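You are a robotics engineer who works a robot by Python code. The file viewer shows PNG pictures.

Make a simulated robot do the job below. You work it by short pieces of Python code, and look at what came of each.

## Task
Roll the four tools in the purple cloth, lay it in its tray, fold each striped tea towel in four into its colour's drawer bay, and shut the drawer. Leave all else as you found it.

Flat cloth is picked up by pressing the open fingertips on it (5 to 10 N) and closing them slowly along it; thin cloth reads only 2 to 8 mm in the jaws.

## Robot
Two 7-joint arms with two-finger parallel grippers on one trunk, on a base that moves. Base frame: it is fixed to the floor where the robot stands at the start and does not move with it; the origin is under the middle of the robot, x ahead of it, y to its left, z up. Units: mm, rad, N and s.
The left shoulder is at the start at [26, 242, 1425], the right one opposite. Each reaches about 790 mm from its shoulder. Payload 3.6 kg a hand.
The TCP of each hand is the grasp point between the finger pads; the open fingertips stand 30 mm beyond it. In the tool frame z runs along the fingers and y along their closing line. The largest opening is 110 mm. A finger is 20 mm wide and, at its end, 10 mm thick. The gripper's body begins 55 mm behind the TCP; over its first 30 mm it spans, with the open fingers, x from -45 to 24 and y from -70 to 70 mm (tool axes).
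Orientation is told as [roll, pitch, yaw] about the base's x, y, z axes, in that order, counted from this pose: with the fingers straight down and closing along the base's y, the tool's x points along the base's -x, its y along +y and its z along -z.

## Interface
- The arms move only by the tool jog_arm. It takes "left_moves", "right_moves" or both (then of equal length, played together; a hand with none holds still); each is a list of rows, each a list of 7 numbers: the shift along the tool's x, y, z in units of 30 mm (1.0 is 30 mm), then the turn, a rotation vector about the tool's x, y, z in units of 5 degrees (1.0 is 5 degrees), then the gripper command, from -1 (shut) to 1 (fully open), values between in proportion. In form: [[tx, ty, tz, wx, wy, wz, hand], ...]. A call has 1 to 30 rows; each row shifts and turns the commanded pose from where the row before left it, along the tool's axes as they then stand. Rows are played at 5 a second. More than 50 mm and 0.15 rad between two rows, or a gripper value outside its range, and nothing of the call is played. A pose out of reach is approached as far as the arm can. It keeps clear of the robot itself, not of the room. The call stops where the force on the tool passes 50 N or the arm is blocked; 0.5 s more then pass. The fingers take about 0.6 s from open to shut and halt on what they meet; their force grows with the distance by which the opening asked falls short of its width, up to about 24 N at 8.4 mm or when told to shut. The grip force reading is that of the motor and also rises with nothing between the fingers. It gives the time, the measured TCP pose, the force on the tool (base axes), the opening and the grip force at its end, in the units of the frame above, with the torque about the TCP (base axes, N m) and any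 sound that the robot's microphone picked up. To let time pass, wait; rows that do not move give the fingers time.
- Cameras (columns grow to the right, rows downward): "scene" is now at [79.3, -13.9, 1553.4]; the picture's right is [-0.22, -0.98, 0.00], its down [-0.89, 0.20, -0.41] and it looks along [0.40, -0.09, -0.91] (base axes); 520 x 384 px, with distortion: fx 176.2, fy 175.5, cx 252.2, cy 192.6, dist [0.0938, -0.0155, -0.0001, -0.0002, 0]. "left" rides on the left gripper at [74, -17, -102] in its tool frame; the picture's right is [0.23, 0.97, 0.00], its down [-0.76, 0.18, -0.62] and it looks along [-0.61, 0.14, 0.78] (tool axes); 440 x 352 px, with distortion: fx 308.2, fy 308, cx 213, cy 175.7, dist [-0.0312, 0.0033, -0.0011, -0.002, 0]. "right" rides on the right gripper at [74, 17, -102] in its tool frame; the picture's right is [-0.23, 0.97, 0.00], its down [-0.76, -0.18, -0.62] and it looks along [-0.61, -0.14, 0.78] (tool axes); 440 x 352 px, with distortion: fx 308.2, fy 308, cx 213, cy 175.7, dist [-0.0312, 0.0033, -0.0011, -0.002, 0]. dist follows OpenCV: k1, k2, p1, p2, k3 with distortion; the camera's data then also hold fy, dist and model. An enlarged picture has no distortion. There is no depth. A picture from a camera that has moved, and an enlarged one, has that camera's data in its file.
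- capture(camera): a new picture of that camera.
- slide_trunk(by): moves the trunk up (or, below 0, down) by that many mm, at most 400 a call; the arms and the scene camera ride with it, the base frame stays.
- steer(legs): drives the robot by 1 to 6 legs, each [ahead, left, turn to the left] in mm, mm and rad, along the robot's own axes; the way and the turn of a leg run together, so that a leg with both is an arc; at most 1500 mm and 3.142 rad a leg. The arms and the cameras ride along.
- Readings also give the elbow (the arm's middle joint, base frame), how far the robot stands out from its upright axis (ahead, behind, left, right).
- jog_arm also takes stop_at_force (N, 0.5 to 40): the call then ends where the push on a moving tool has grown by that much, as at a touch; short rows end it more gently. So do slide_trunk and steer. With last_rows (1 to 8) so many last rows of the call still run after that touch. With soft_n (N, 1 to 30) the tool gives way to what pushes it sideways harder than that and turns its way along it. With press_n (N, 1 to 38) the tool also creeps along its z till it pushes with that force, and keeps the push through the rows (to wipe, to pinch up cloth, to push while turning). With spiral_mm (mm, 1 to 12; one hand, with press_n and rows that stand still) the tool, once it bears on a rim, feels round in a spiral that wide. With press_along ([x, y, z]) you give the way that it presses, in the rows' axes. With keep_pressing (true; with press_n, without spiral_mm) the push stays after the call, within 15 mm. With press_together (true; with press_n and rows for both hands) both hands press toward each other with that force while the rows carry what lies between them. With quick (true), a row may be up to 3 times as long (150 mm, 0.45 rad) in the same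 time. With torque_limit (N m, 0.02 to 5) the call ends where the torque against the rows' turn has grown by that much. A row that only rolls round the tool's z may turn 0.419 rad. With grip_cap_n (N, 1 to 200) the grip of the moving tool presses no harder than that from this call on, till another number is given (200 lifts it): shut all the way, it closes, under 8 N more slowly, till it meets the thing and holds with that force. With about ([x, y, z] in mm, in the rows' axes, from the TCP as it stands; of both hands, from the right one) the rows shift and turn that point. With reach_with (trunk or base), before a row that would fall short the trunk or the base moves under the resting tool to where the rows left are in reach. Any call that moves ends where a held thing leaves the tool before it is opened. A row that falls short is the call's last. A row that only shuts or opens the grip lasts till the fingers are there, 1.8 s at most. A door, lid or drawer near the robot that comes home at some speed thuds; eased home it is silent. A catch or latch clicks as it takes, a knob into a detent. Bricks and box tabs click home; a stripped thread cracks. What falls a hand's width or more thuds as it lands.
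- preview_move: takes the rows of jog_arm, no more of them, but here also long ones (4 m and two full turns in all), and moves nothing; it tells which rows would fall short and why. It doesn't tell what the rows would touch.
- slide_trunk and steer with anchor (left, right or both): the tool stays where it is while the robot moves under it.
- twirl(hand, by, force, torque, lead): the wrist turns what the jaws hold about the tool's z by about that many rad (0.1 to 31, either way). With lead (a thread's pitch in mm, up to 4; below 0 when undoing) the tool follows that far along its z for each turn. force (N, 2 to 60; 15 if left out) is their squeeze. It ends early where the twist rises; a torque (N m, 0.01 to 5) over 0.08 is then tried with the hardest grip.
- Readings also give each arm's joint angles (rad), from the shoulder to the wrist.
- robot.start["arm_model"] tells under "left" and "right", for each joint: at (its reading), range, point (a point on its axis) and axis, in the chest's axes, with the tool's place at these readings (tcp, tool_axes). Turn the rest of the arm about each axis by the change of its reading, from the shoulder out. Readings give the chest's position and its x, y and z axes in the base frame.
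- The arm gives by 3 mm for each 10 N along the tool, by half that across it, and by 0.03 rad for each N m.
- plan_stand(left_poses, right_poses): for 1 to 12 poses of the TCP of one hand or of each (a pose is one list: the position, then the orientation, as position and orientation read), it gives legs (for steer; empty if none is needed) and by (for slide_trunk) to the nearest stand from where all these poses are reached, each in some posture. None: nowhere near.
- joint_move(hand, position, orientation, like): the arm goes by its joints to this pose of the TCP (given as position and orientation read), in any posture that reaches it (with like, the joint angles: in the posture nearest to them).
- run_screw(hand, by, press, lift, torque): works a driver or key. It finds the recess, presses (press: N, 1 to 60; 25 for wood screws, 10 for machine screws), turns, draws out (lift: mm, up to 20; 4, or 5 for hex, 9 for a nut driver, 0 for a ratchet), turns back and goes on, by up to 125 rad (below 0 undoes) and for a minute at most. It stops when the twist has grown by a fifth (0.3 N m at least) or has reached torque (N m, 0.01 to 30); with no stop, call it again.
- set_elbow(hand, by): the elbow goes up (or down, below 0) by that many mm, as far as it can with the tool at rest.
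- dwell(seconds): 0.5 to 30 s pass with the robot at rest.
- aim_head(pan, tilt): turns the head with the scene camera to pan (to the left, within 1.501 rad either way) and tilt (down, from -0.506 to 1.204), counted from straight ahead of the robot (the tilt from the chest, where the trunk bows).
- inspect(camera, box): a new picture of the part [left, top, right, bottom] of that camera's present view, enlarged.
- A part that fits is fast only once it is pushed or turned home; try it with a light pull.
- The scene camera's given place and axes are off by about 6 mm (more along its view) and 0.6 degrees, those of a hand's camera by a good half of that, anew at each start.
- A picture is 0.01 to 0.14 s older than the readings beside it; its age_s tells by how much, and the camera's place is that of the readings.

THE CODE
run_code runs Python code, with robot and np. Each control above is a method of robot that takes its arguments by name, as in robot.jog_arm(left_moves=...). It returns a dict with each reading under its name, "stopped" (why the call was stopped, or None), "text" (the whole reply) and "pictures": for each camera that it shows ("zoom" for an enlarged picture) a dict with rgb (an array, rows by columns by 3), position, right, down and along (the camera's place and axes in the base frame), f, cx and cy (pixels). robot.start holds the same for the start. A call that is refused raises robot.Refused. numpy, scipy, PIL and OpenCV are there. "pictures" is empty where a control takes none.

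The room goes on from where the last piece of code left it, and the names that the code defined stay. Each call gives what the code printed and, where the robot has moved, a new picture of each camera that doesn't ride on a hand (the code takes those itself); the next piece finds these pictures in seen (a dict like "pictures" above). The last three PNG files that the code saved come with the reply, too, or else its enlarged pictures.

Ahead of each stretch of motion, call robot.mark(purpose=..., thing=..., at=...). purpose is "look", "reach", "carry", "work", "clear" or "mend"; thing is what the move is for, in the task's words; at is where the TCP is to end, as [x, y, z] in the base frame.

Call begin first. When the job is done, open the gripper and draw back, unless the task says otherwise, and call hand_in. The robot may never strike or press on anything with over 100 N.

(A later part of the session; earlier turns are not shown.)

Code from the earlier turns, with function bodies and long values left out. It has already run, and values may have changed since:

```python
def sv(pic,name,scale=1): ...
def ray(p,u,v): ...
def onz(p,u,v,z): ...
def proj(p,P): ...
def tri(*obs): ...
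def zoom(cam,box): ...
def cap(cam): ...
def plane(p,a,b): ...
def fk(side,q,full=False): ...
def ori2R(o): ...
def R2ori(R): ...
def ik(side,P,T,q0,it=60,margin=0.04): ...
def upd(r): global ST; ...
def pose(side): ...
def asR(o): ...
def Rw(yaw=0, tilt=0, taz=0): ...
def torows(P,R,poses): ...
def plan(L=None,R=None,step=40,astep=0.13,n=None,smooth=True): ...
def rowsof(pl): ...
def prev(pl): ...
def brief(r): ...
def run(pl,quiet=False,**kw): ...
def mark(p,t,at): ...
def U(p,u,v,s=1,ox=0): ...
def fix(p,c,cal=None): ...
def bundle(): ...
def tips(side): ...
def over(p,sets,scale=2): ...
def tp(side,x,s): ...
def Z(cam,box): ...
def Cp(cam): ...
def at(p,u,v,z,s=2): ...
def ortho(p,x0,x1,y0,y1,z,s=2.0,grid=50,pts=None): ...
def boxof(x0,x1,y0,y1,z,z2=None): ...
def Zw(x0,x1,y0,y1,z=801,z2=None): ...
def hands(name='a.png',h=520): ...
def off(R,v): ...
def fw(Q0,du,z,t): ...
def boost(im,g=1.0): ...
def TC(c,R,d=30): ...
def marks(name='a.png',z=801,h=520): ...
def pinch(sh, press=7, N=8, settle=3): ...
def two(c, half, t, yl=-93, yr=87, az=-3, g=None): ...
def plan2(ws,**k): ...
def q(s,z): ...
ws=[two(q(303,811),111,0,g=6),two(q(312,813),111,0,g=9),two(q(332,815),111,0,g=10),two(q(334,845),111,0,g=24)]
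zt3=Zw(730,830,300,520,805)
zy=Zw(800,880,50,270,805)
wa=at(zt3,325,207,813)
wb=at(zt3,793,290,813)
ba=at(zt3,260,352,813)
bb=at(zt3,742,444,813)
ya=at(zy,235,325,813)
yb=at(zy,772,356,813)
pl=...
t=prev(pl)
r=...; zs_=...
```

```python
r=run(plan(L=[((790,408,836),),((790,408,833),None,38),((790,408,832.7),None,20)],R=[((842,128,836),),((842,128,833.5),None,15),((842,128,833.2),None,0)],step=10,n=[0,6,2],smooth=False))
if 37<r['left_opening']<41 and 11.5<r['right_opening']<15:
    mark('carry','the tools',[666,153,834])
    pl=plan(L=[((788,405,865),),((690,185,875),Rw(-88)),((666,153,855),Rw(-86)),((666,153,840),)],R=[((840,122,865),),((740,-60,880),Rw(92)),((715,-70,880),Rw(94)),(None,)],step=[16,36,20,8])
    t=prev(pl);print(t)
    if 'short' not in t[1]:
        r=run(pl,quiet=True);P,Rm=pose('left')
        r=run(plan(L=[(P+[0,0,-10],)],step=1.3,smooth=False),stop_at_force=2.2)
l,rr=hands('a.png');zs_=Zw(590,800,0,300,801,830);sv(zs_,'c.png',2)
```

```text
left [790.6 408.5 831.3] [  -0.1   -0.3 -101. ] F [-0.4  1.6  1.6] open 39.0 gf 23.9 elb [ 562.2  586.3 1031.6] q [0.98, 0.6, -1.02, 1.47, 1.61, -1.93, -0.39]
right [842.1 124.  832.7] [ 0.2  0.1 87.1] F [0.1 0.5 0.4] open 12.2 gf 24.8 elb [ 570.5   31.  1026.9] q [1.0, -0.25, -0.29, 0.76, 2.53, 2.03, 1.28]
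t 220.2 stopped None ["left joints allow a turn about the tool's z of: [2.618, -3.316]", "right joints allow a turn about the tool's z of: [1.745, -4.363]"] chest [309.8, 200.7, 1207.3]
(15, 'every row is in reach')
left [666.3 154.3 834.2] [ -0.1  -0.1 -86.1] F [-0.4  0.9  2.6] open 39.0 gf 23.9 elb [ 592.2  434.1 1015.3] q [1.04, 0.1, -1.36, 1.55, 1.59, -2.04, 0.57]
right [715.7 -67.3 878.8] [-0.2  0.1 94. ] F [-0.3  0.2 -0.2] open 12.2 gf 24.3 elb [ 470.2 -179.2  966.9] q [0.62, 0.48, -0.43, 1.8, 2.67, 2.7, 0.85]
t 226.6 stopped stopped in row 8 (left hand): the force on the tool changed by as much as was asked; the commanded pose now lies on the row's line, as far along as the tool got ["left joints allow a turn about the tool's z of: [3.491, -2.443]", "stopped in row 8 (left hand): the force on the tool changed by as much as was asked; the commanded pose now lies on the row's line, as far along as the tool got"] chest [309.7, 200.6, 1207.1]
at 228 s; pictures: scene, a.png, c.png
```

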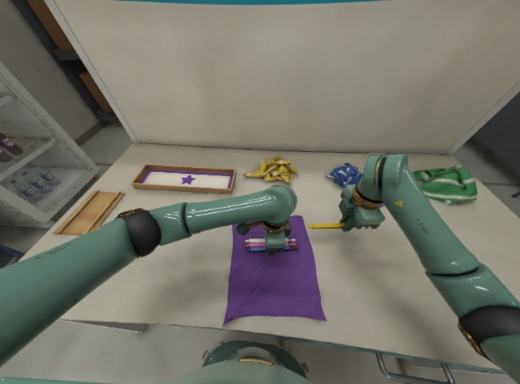

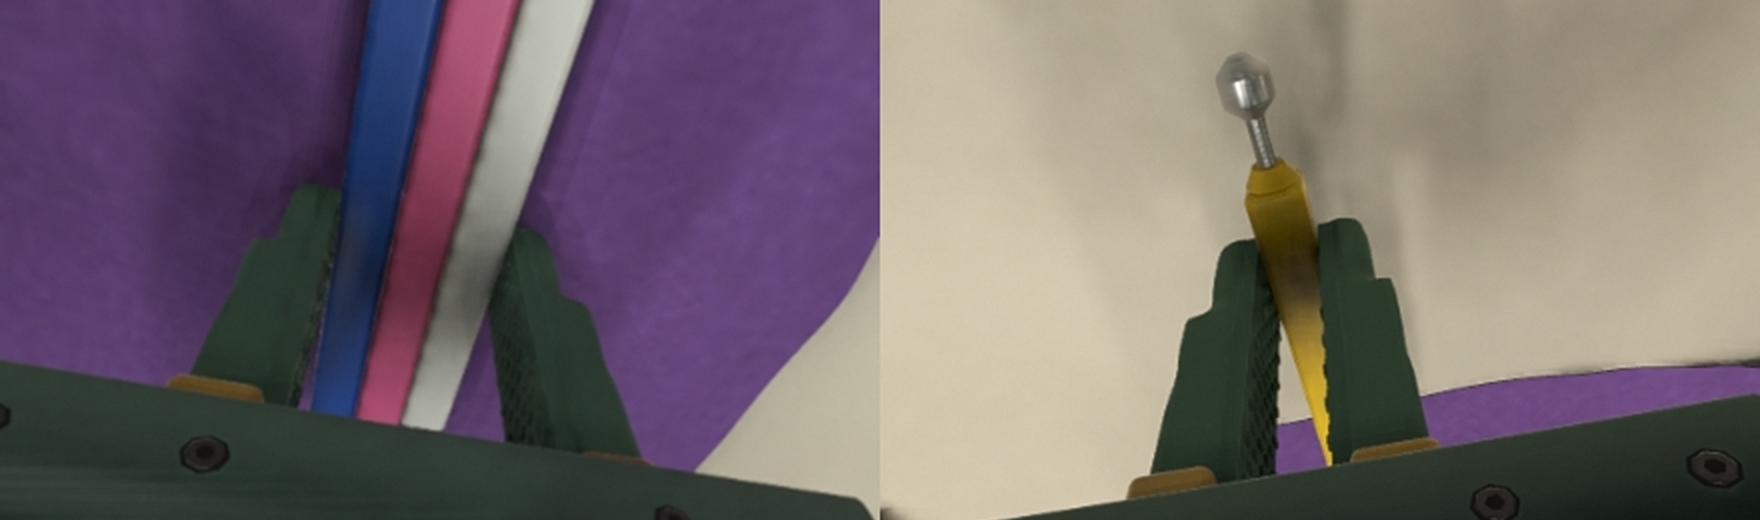

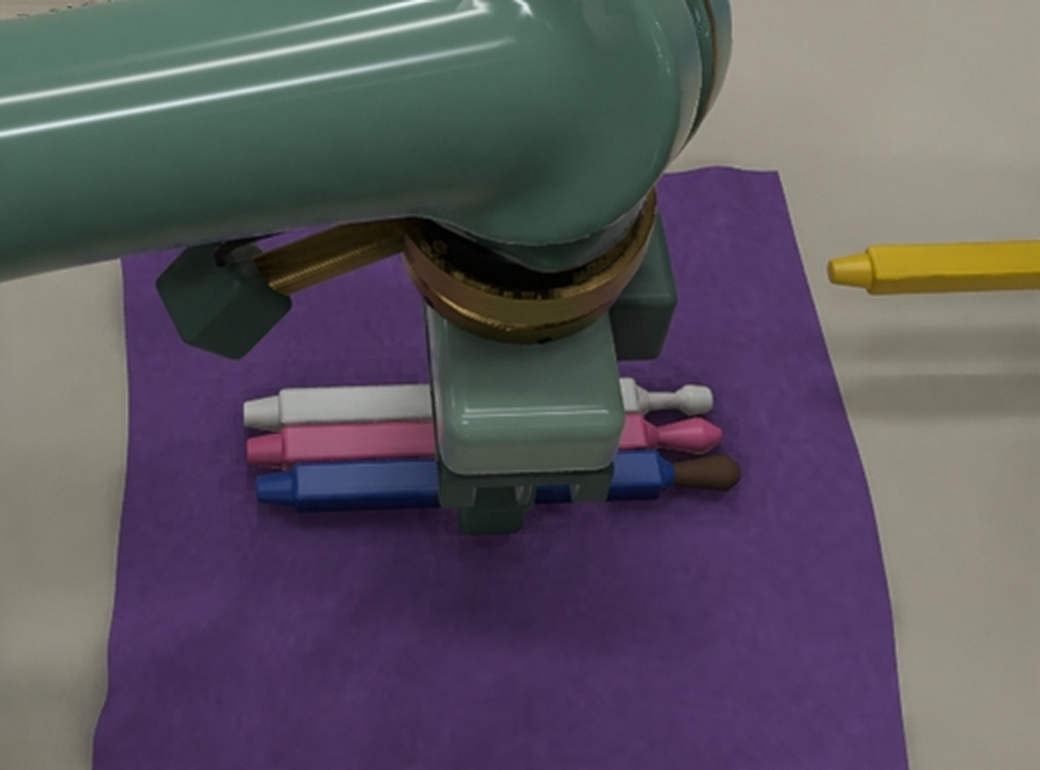

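```python
P1,_=pose('left')
r=run(plan(L=[(P1+[0,0,0.6],None,45),(P1+[0,0,1.5],None,49),(P1+[0,0,28],None,50)],n=[1,1,2],smooth=False),quiet=True)
mark('carry','the yellow tool',[671,120,847])
pl=plan(L=[((735,265,875),Rw(-84),26),((745,264,855),Rw(-82),24),(None,)],R=[((690,30,882),),((671,120,870),Rw(94)),((671,120,853),)],step=[30,28,8])
t=prev(pl);print(t)
if 'short' not in t[1]:
    r=run(pl);l,rr=marks('a.png',801);zs_=Zw(590,800,0,300,801,830);sv(zs_,'c.png',2)
```

```text
(12, 'every row is in reach')
left [747.1 263.4 854.1] [ -0.2  -0.1 -82.2] F [ 0.2 -0.3  0.1] open 24.2 gf 0.1 elb [ 596.1  510.1 1037.2] q [1.08, 0.35, -1.21, 1.55, 1.67, -2.04, 0.36]
right [670.7 120.8 853.4] [ 0.1 -0.2 93.9] F [-0.4 -1.1 -0.3] open 12.2 gf 24.3 elb [481.3 -70.2 939.3] q [0.62, 0.14, -0.76, 1.8, 2.41, 2.77, 1.14]
t 234.2 stopped None ["left joints allow a turn about the tool's z of: [3.316, -2.618]", "right joints allow a turn about the tool's z of: [1.92, -4.538]"] chest [309.8, 200.7, 1207.3]
at 234 s; pictures: scene, a.png, c.png
```

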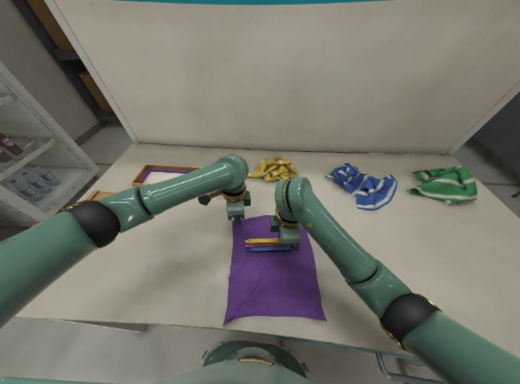

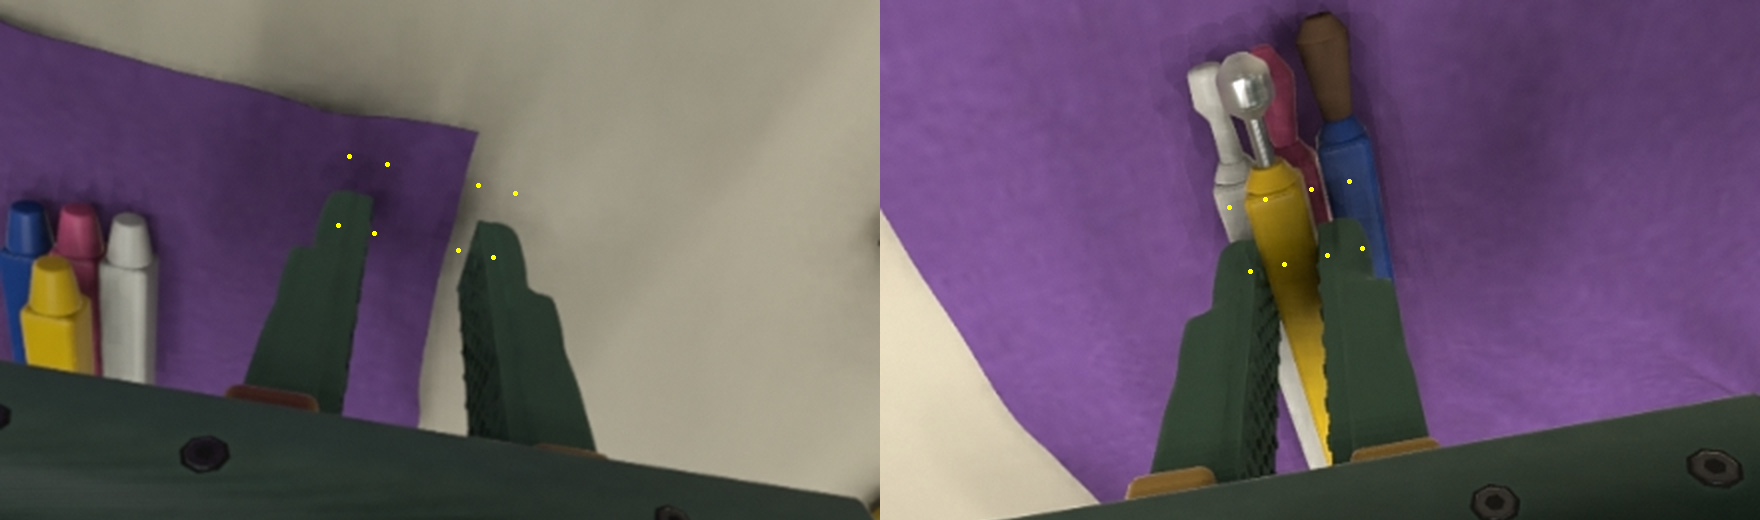

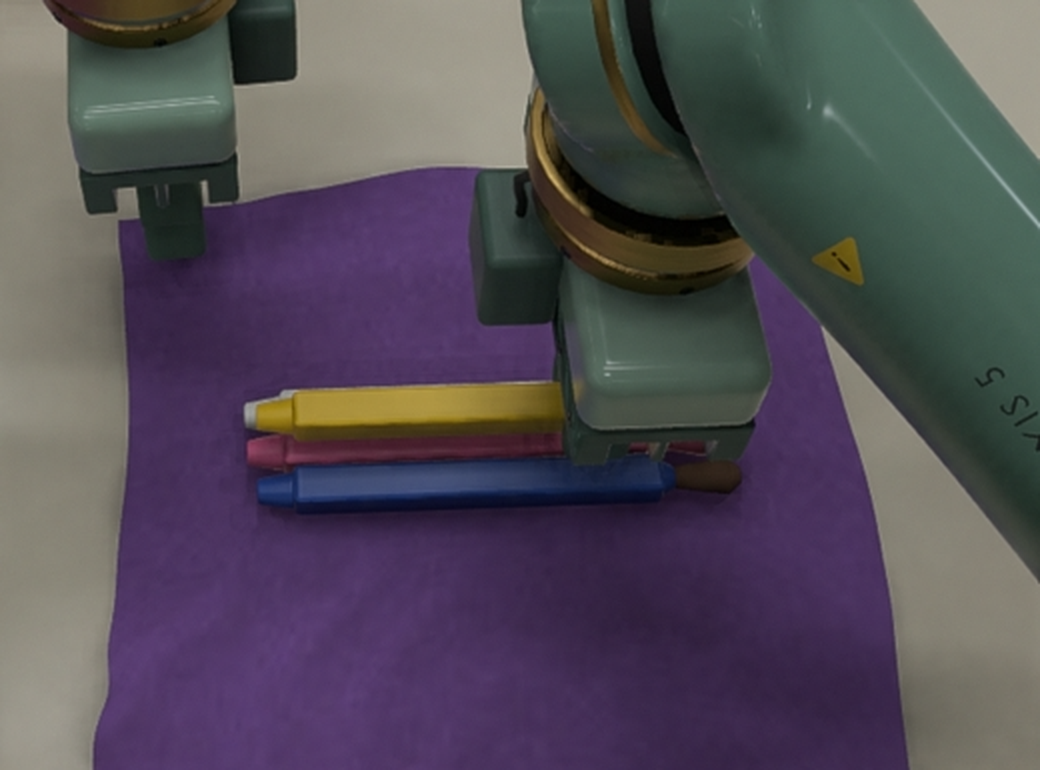

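```python
P,Rm=pose('right')
r=run(plan(R=[(P+[0,4,-2],),(P+[0,4,-8],)],step=[4,1],smooth=False),stop_at_force=2)
P,Rm=pose('right')
r=run(plan(R=[(P+[0,0,0.8],None,19),(P+[0,0,2],None,23),(P+[0,0,26],None,24)],n=[1,1,2],smooth=False),quiet=True)
mark('reach','the far edge of the purple cloth',[767,55,831])
r=run(plan(L=[((744,265,852),),((741,266,840),)],R=[((750,62,868),Rw(91)),((767,54,841),Rw(90),24)],step=[28,14]))
l,rr=marks('a.png',801);zs_=Zw(590,800,0,300,801,830);sv(zs_,'c.png',2)
```

```text
left [747.  263.4 854.1] [ -0.2  -0.1 -82.2] F [ 0.1 -0.4  0.9] open 24.2 gf 0.2 elb [ 596.1  510.1 1037.2] q [1.08, 0.35, -1.21, 1.55, 1.67, -2.04, 0.36]
right [671.2 123.5 846.1] [-0.1 -0.1 93.9] F [-0.3 -0.4  1. ] open 12.2 gf 24.2 elb [475.6 -63.9 935.9] q [0.59, 0.12, -0.74, 1.78, 2.4, 2.73, 1.14]
t 236.8 stopped stopped in row 8 (right hand): the force on the tool changed by as much as was asked; the commanded pose now lies on the row's line, as far along as the tool got ["right joints allow a turn about the tool's z of: [2.094, -4.538]", "stopped in row 8 (right hand): the force on the tool changed by as much as was asked; the commanded pose now lies on the row's line, as far along as the tool got"] chest [309.7, 200.7, 1207.3]
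left [740.5 267.  840.4] [ -0.2  -0.1 -82.2] F [-0.5 -0.5  0.1] open 24.2 gf 0.1 elb [ 588.2  512.2 1025.3] q [1.04, 0.36, -1.21, 1.55, 1.63, -2.0, 0.34]
right [766.8  56.2 839.1] [ 0.2 -0.1 90.1] F [-0.1  0.  -0.8] open 23.2 gf 0.0 elb [506.7 -54.3 957.2] q [0.71, 0.06, -0.47, 1.43, 2.48, 2.49, 1.03]
t 240.1 stopped None ["left joints allow a turn about the tool's z of: [3.316, -2.618]", "right joints allow a turn about the tool's z of: [1.92, -4.189]"] chest [309.7, 200.5, 1207.6]
at 240 s; pictures: scene, a.png, c.png
```

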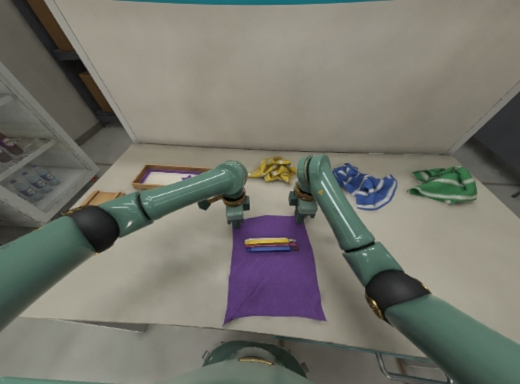

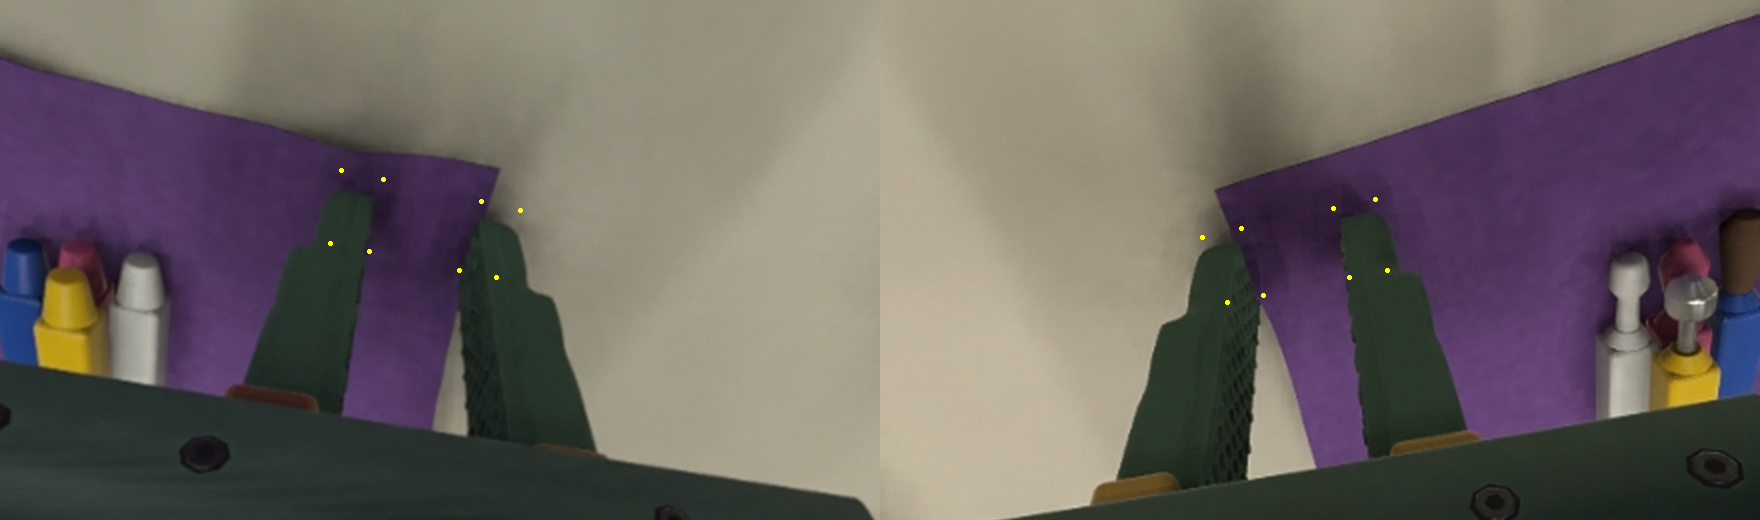

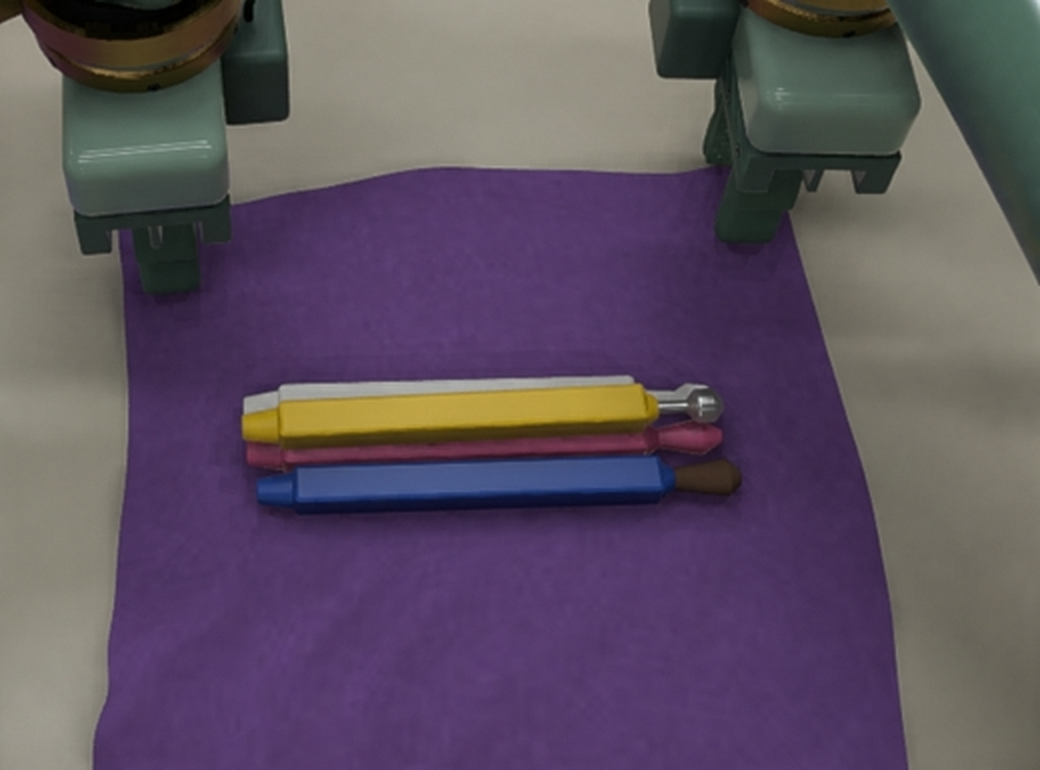

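```python
r=run(plan(L=[((739,267,833),)],R=[((765.5,55,833),)],step=4,smooth=False),quiet=True)
r=pinch({'left':-11,'right':11})
hands('a.png')
if min(r['left_opening'],r['right_opening'])>0.7:
    U4=np.array([np.cos(np.radians(4)),np.sin(np.radians(4)),0])
    FL=np.array([678,263.5,0.]);FR=np.array([692.5,52,0.]);RLq=Rw(-86);RRq=Rw(94)
    def wp(F,R,u,z,g=None): return (F+U4*u+[0,0,z+30],R,g)
    aL=[(46,815),(31,837),(4,848),(-20,843),(-31,834)];aR=[(56,817),(37,843),(4,856),(-26,848),(-39,835)]
    mark('work','the purple cloth over the tools',wp(FL,RLq,*aL[-1])[0])
    pl=plan(L=[wp(FL,RLq,*a) for a in aL],R=[wp(FR,RRq,*a) for a in aR],step=12)
    t=prev(pl);print(t)
    if 'short' not in t[1]:
        r=run(pl);hands('b.png');zs_=Zw(590,800,0,300,801,830);sv(zs_,'c.png',2)
```

```text
left [729.6 264.6 830.8] [  0.3  -0.2 -82.3] F [ 1.6 -0.1  6.2] open 8.9 gf 14.2 elb [ 585.9  519.4 1020.9] q [1.02, 0.37, -1.23, 1.59, 1.59, -1.99, 0.35]
right [755.2  56.  830.7] [ 0.   0.1 90.3] F [1.3 0.3 8.4] open 8.4 gf 10.4 elb [495.6 -53.4 945.6] q [0.67, 0.06, -0.46, 1.47, 2.46, 2.49, 1.03]
t 243.6 stopped None ["left joints allow a turn about the tool's z of: [3.316, -2.618]", "right joints allow a turn about the tool's z of: [1.571, -4.363]"] chest [308.3, 201.9, 1205.4]
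(13, 'every row is in reach')
left [719.  268.2 846.7] [ -0.4   0.2 -85.9] F [ 0.6  0.3 -0.6] open 1.7 gf 23.8 elb [ 588.1  525.1 1031.4] q [1.05, 0.39, -1.24, 1.65, 1.67, -2.04, 0.36]
right [743.5  54.5 850.5] [-0.1 -0.2 93.8] F [0.4 1.5 0.6] open 0.0 gf 18.7 elb [500.  -74.1 946.9] q [0.67, 0.12, -0.52, 1.57, 2.46, 2.61, 0.96]
t 244.8 stopped stopped in row 4 (right hand): the held thing left the tool; the commanded pose is now the measured one ["left joints allow a turn about the tool's z of: [3.316, -2.618]", "right joints allow a turn about the tool's z of: [1.92, -4.189]", 'stopped in row 4 (right hand): the held thing left the tool; the commanded pose is now the measured one'] chest [310.2, 201.4, 1206.0]
at 245 s; pictures: scene, a.png, b.png, c.png
```

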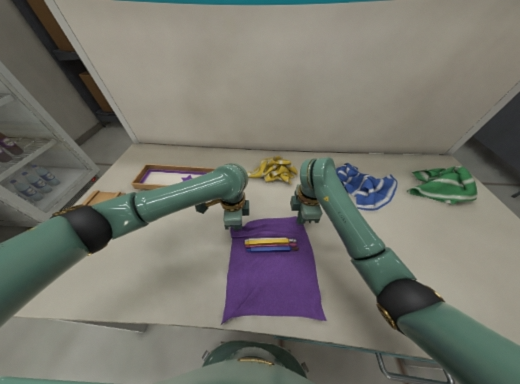

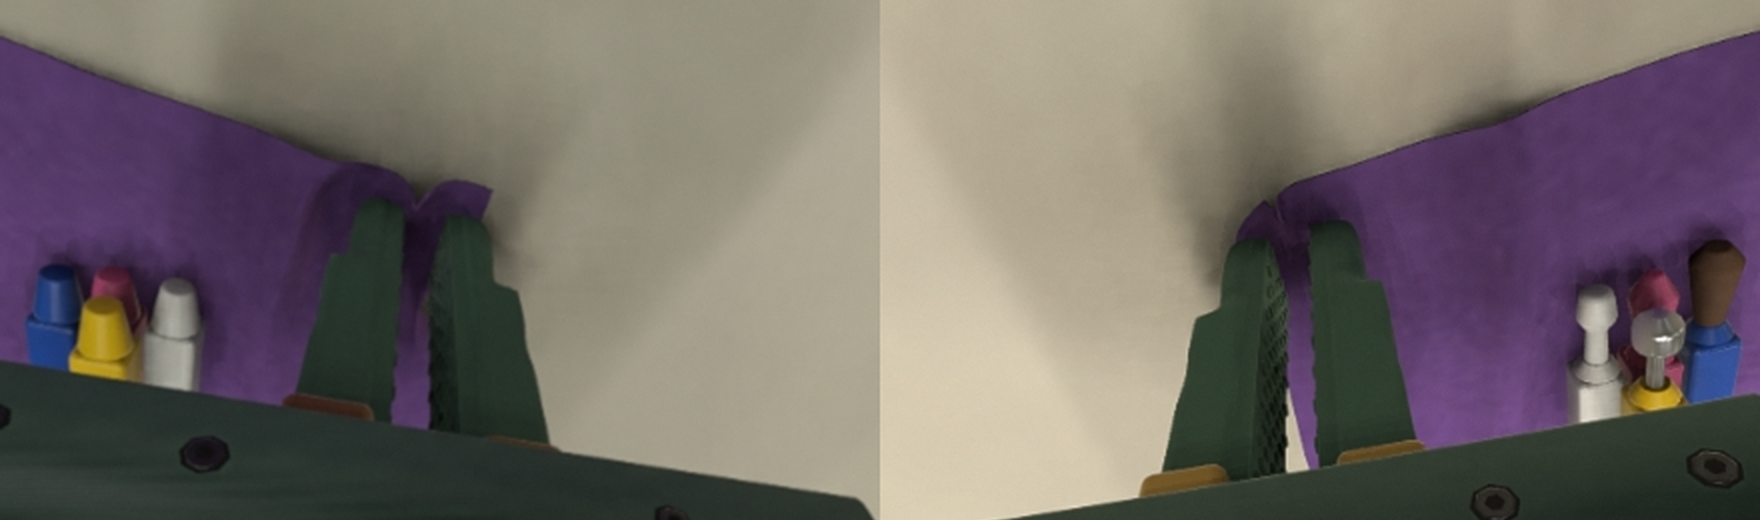

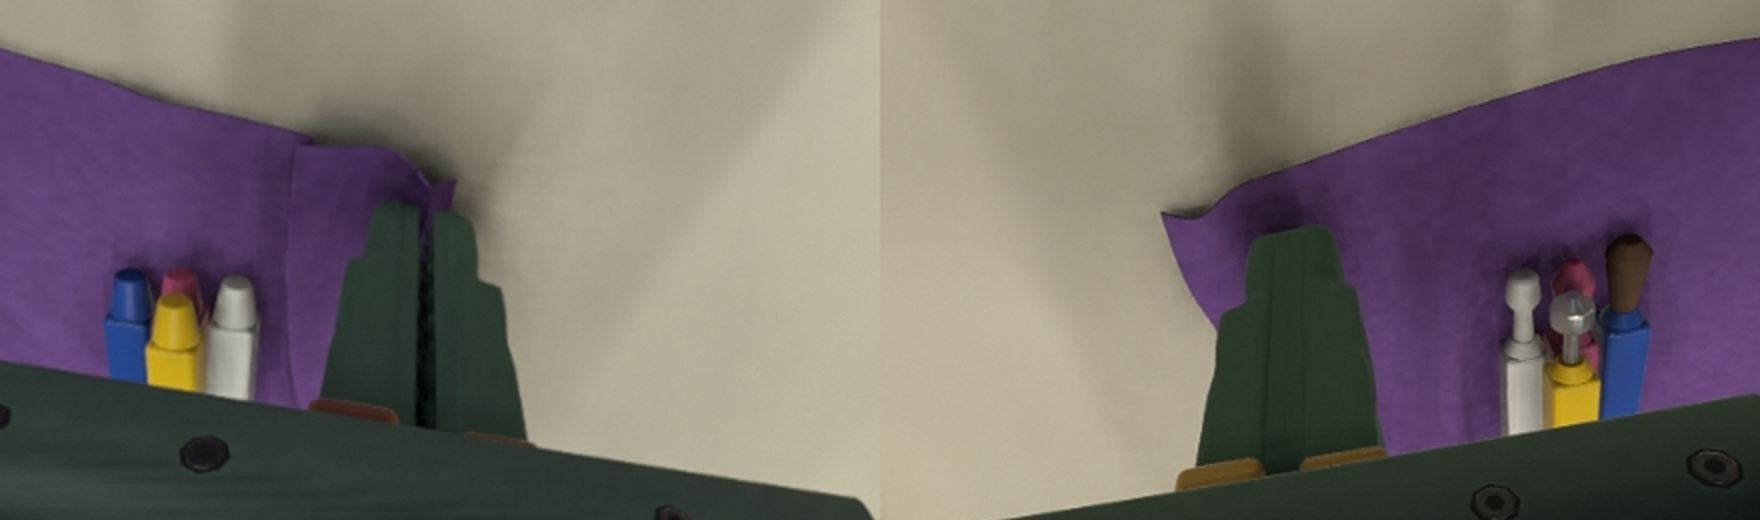

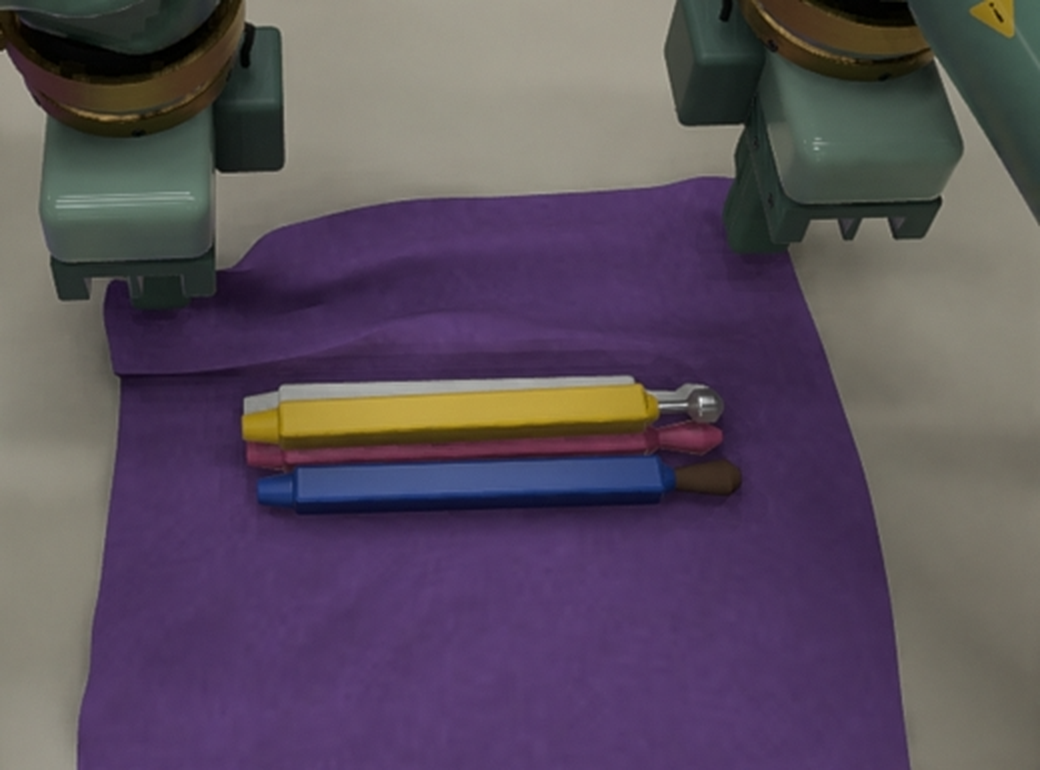

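```python
rr=Cp('right');print(at(rr,282,212,803),at(rr,335,325,803))
mark('mend','the far edge of the purple cloth',[758,56,831])
r=run(plan(R=[((756,56,845),Rw(92),32),((758,56,834),Rw(92),33)],step=6,smooth=False),quiet=True)
rr=Cp('right');sv(rr,'b.png',2)
r=pinch({'right':14},press=6,N=9)
hands('a.png')
```

```text
[776.1  41.2 803. ] [771.9  78.  803. ]
left [718.6 267.3 847.5] [ -0.4   0.1 -85.9] F [ 0.3 -0.2 -0.1] open 1.7 gf 23.9 elb [ 588.1  525.1 1031.4] q [1.05, 0.39, -1.24, 1.65, 1.67, -2.04, 0.36]
right [744.   56.8 831.9] [-0.1 -0.1 92.3] F [0.7 0.7 4.7] open 8.5 gf 12.2 elb [490.6 -58.8 940.4] q [0.63, 0.07, -0.47, 1.53, 2.44, 2.53, 0.98]
t 249.4 stopped None ["right joints allow a turn about the tool's z of: [1.571, -4.363]"] chest [309.2, 203.1, 1205.6]
at 249 s; pictures: scene, b.png, a.png
```

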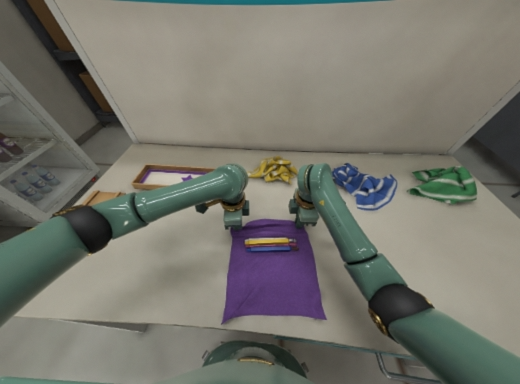

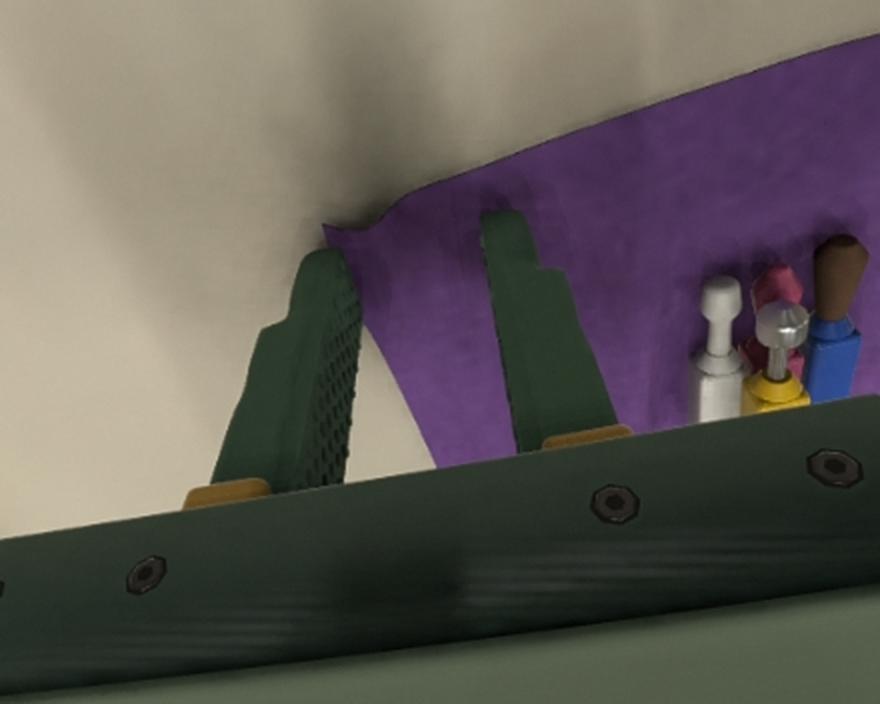

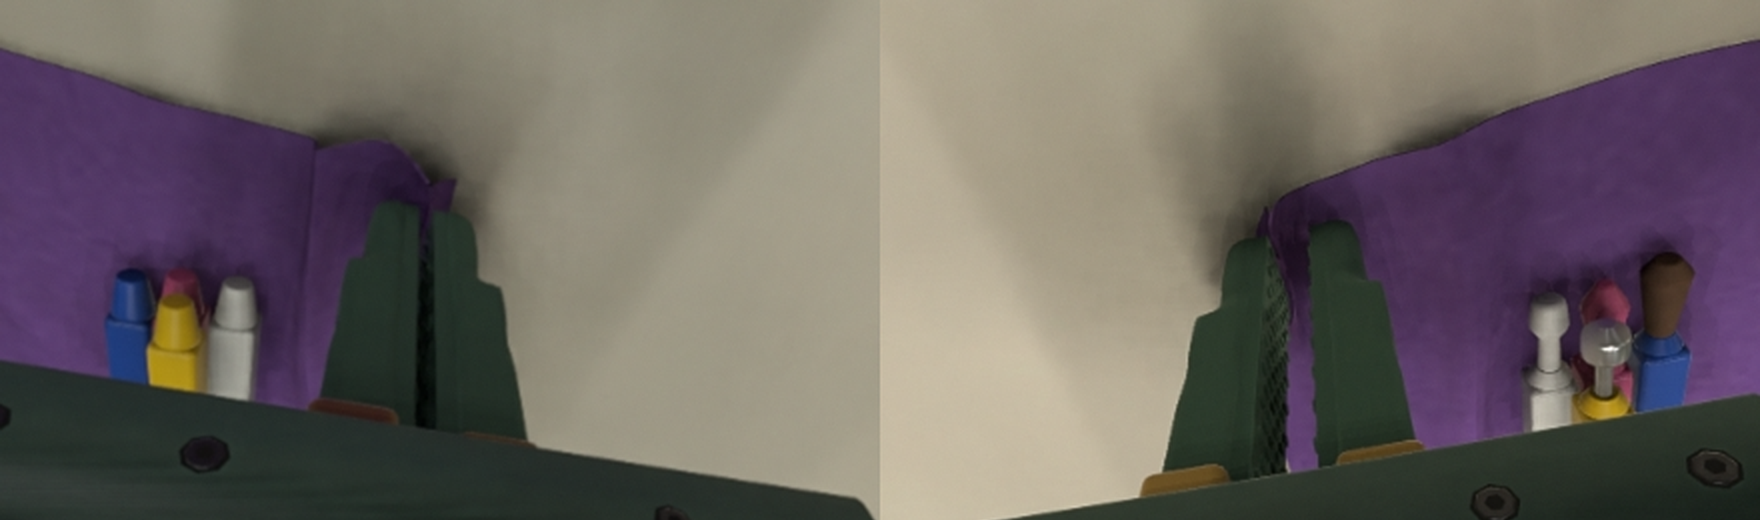

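```python
r=upd(robot.jog_arm(right_moves=[[0,0,0,0,0,0,-1]]*2));brief(r)
hands('a.png')
```

```text
left [718.6 267.3 847.5] [ -0.4   0.1 -85.9] F [-0.2  0.7 -0.6] open 1.7 gf 24.2 elb [ 588.1  525.1 1031.4] q [1.05, 0.39, -1.24, 1.65, 1.67, -2.04, 0.36]
right [743.9  56.8 831.9] [ 0.  -0.1 92.3] F [ 1.3 -0.5  4.6] open 8.5 gf 13.1 elb [490.6 -58.8 940.4] q [0.63, 0.07, -0.47, 1.53, 2.44, 2.53, 0.98]
t 249.8 stopped None ["right joints allow a turn about the tool's z of: [1.571, -4.363]"] chest [309.2, 203.1, 1205.6]
at 250 s; pictures: scene, a.png
```

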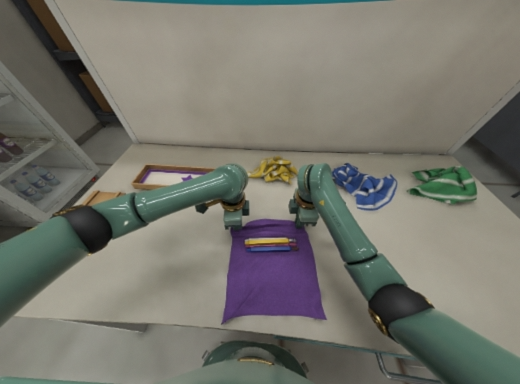

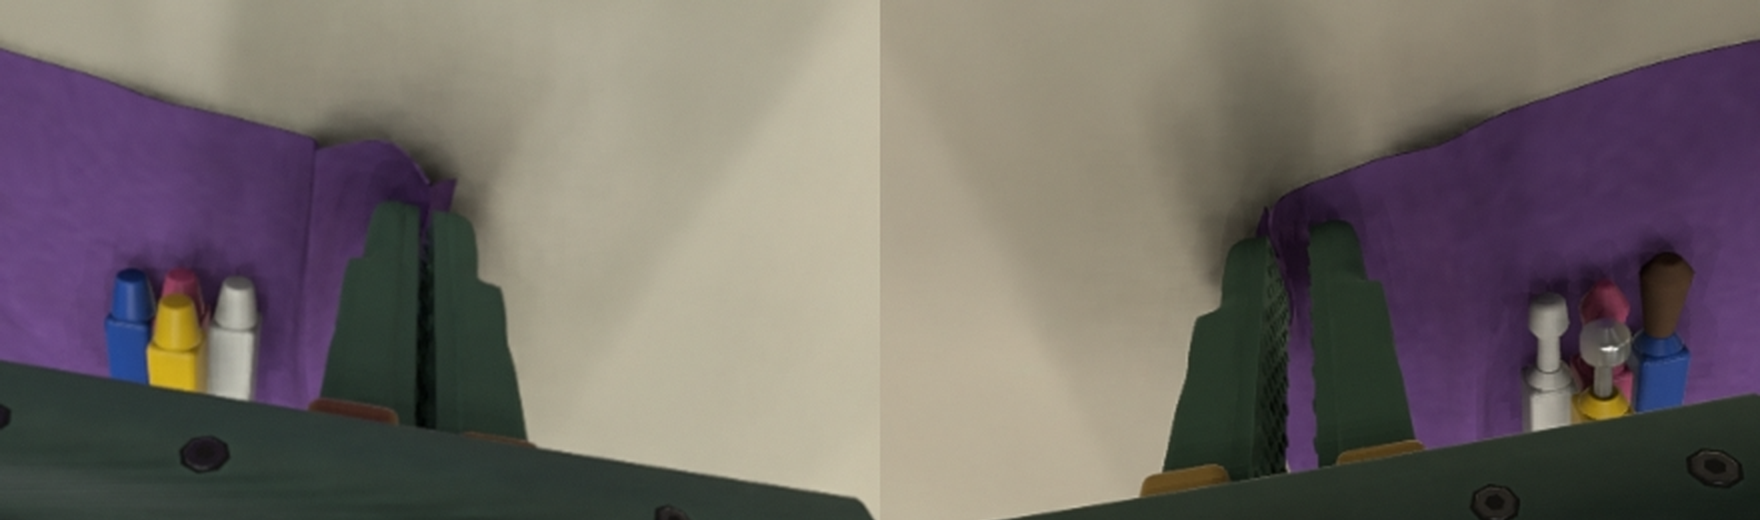

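```python
P,Rm=pose('right')
r=run(plan(R=[(P+[0,0,3],),(P+[-1,0,10],)],step=[1,3],smooth=False))
hands('a.png')
```

```text
left [718.7 267.3 847.6] [ -0.4   0.2 -85.9] F [0.7 0.3 0.2] open 1.7 gf 24.0 elb [ 588.1  525.1 1031.4] q [1.05, 0.39, -1.24, 1.65, 1.67, -2.04, 0.36]
right [743.5  56.  838.3] [-0.1 -0.2 91.8] F [ 0.3 -0.4 -0.3] open 1.8 gf 23.4 elb [493.7 -59.6 944.9] q [0.64, 0.09, -0.48, 1.55, 2.43, 2.57, 0.97]
t 251.3 stopped None ["right joints allow a turn about the tool's z of: [1.745, -4.189]"] chest [309.4, 201.7, 1205.6]
at 251 s; pictures: scene, a.png
```

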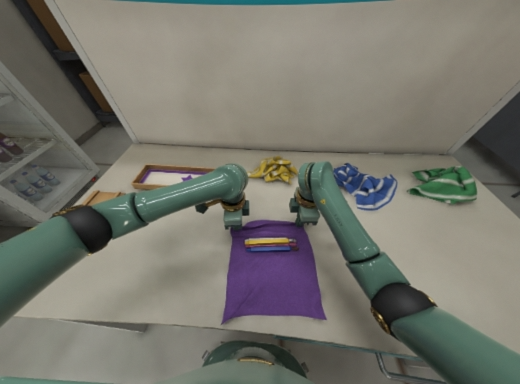

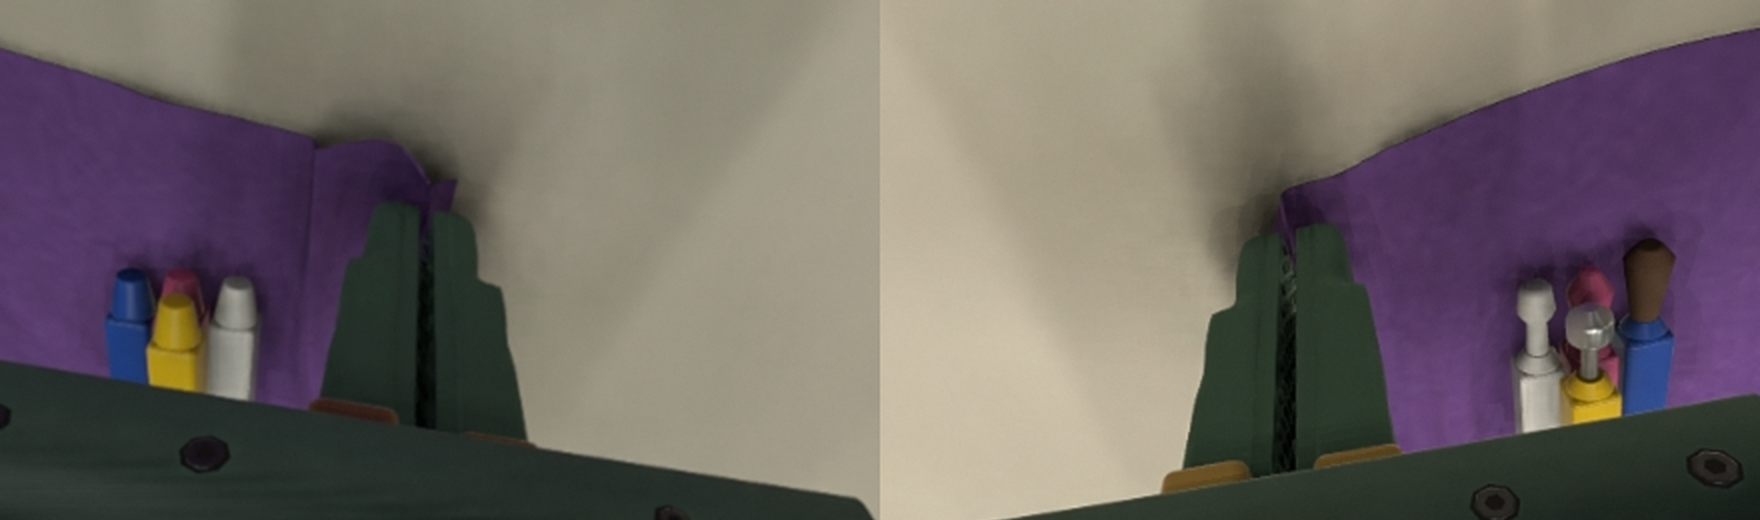

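```python
aL=[(36,830),(22,842),(2,848),(-20,843),(-32,834)];aR=[(44,826),(27,843),(3,850),(-21,845),(-34,835)]
mark('work','the purple cloth over the tools',wp(FL,RLq,*aL[-1])[0])
pl=plan(L=[wp(FL,RLq,*a) for a in aL],R=[wp(FR,RRq,*a) for a in aR],step=12)
r=run(pl);hands('a.png');zs_=Zw(590,800,0,300,801,830);sv(zs_,'b.png',2)
```

```text
left [644.5 259.5 861.8] [  0.    0.1 -85.8] F [0.4 0.5 0.2] open 1.7 gf 24.4 elb [ 587.1  539.6 1034.6] q [1.06, 0.45, -1.36, 1.95, 1.72, -2.09, 0.66]
right [656.   50.2 866.5] [-0.2  0.1 94.1] F [ 0.8 -0.4 -0.4] open 1.8 gf 23.7 elb [ 462.3 -129.6  943.7] q [0.57, 0.33, -0.67, 1.97, 2.43, 2.87, 1.01]
t 254.3 stopped None ["left joints allow a turn about the tool's z of: [3.665, -2.269]", "right joints allow a turn about the tool's z of: [1.92, -4.363]"] chest [309.4, 201.7, 1205.6]
at 255 s; pictures: scene, a.png, b.png
```

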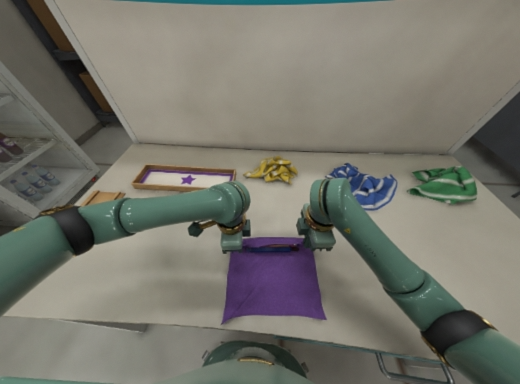

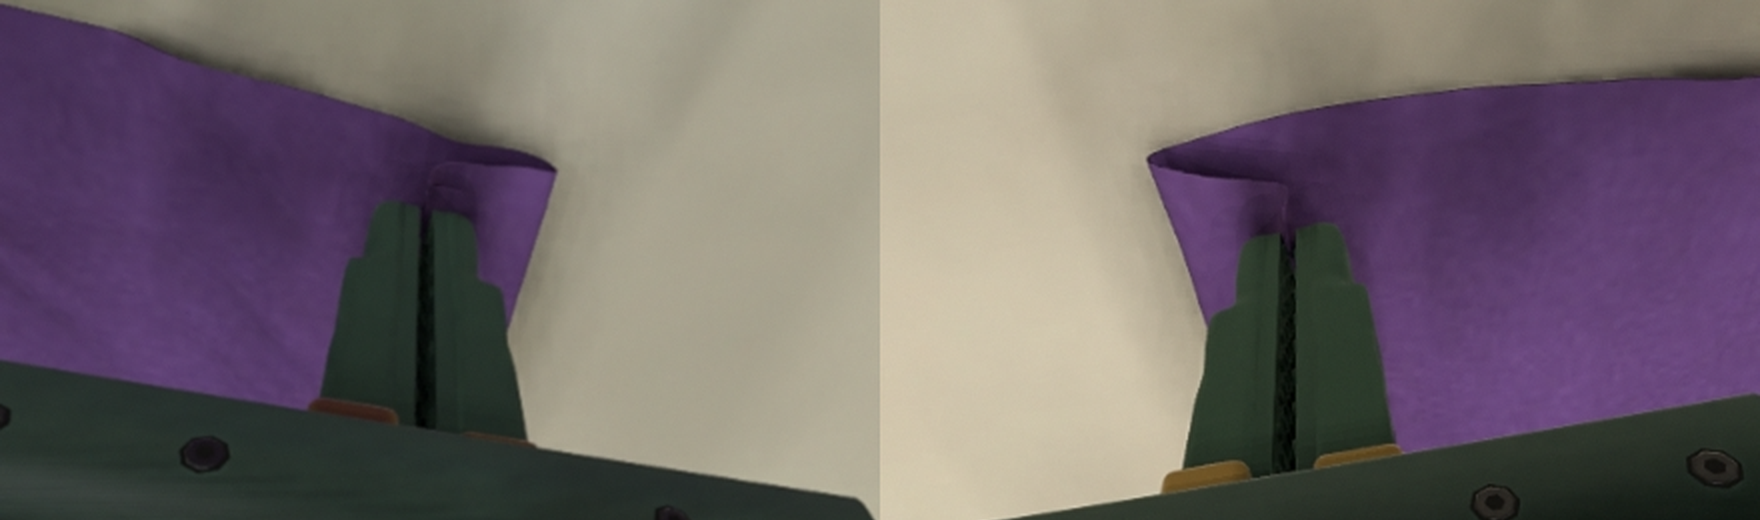

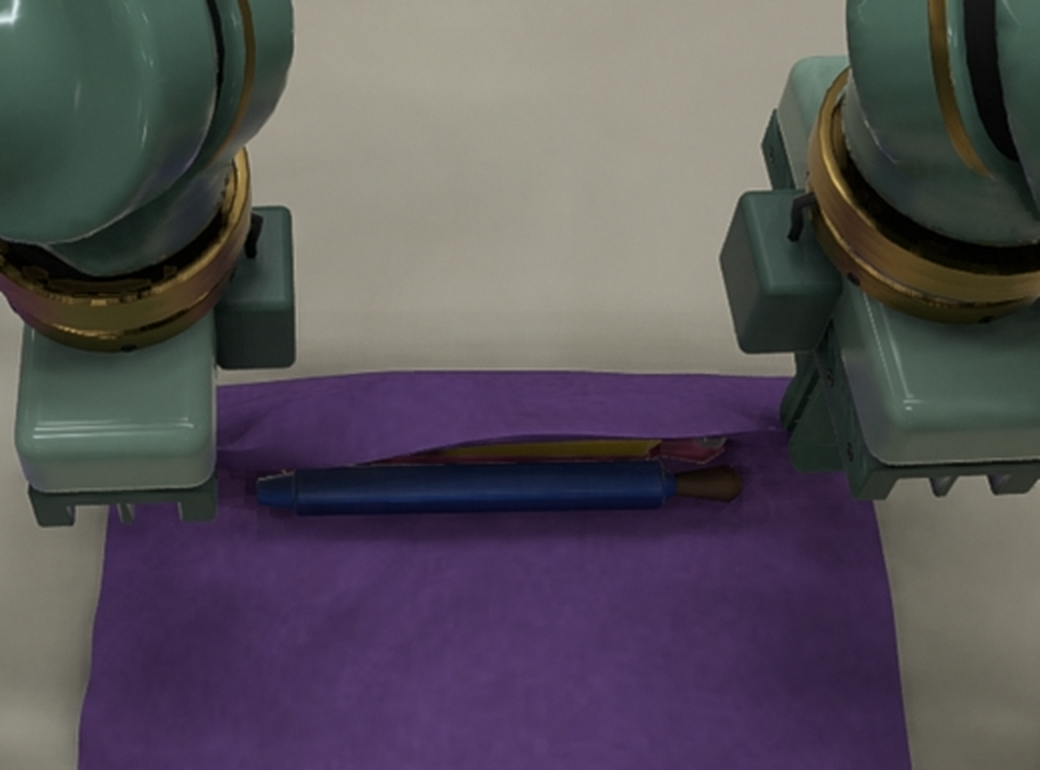

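```python
aL=[(-38,825,0),(-42,821,6),(-52,818,9),(-78,816,10),(-95,835,24)];aR=[(-40,826,0),(-44,821,6),(-54,818,9),(-80,816,10),(-97,835,24)]
pl=plan(L=[wp(FL,RLq,*a) for a in aL],R=[wp(FR,RRq,*a) for a in aR],step=[6,8,8,11,16])
r=run(pl);hands('a.png');zs_=Zw(460,740,0,300,801,830);sv(zs_,'b.png',2)
```

```text
left [584.3 257.4 866.2] [  0.2  -0.2 -86.1] F [0.  0.4 0.2] open 24.4 gf 0.2 elb [ 577.6  544.7 1026.8] q [1.04, 0.47, -1.44, 2.15, 1.71, -2.14, 0.87]
right [596.7  44.9 864.1] [ 0.2  0.2 94.1] F [-0.3  0.2  0.5] open 24.3 gf 0.1 elb [ 431.1 -162.9  940.2] q [0.48, 0.45, -0.75, 2.19, 2.48, 2.88, 1.16]
t 258.2 stopped None ["left joints allow a turn about the tool's z of: [4.014, -2.094]", "right joints allow a turn about the tool's z of: [1.745, -4.538]"] chest [309.4, 201.6, 1205.8]
at 258 s; pictures: scene, a.png, b.png
```

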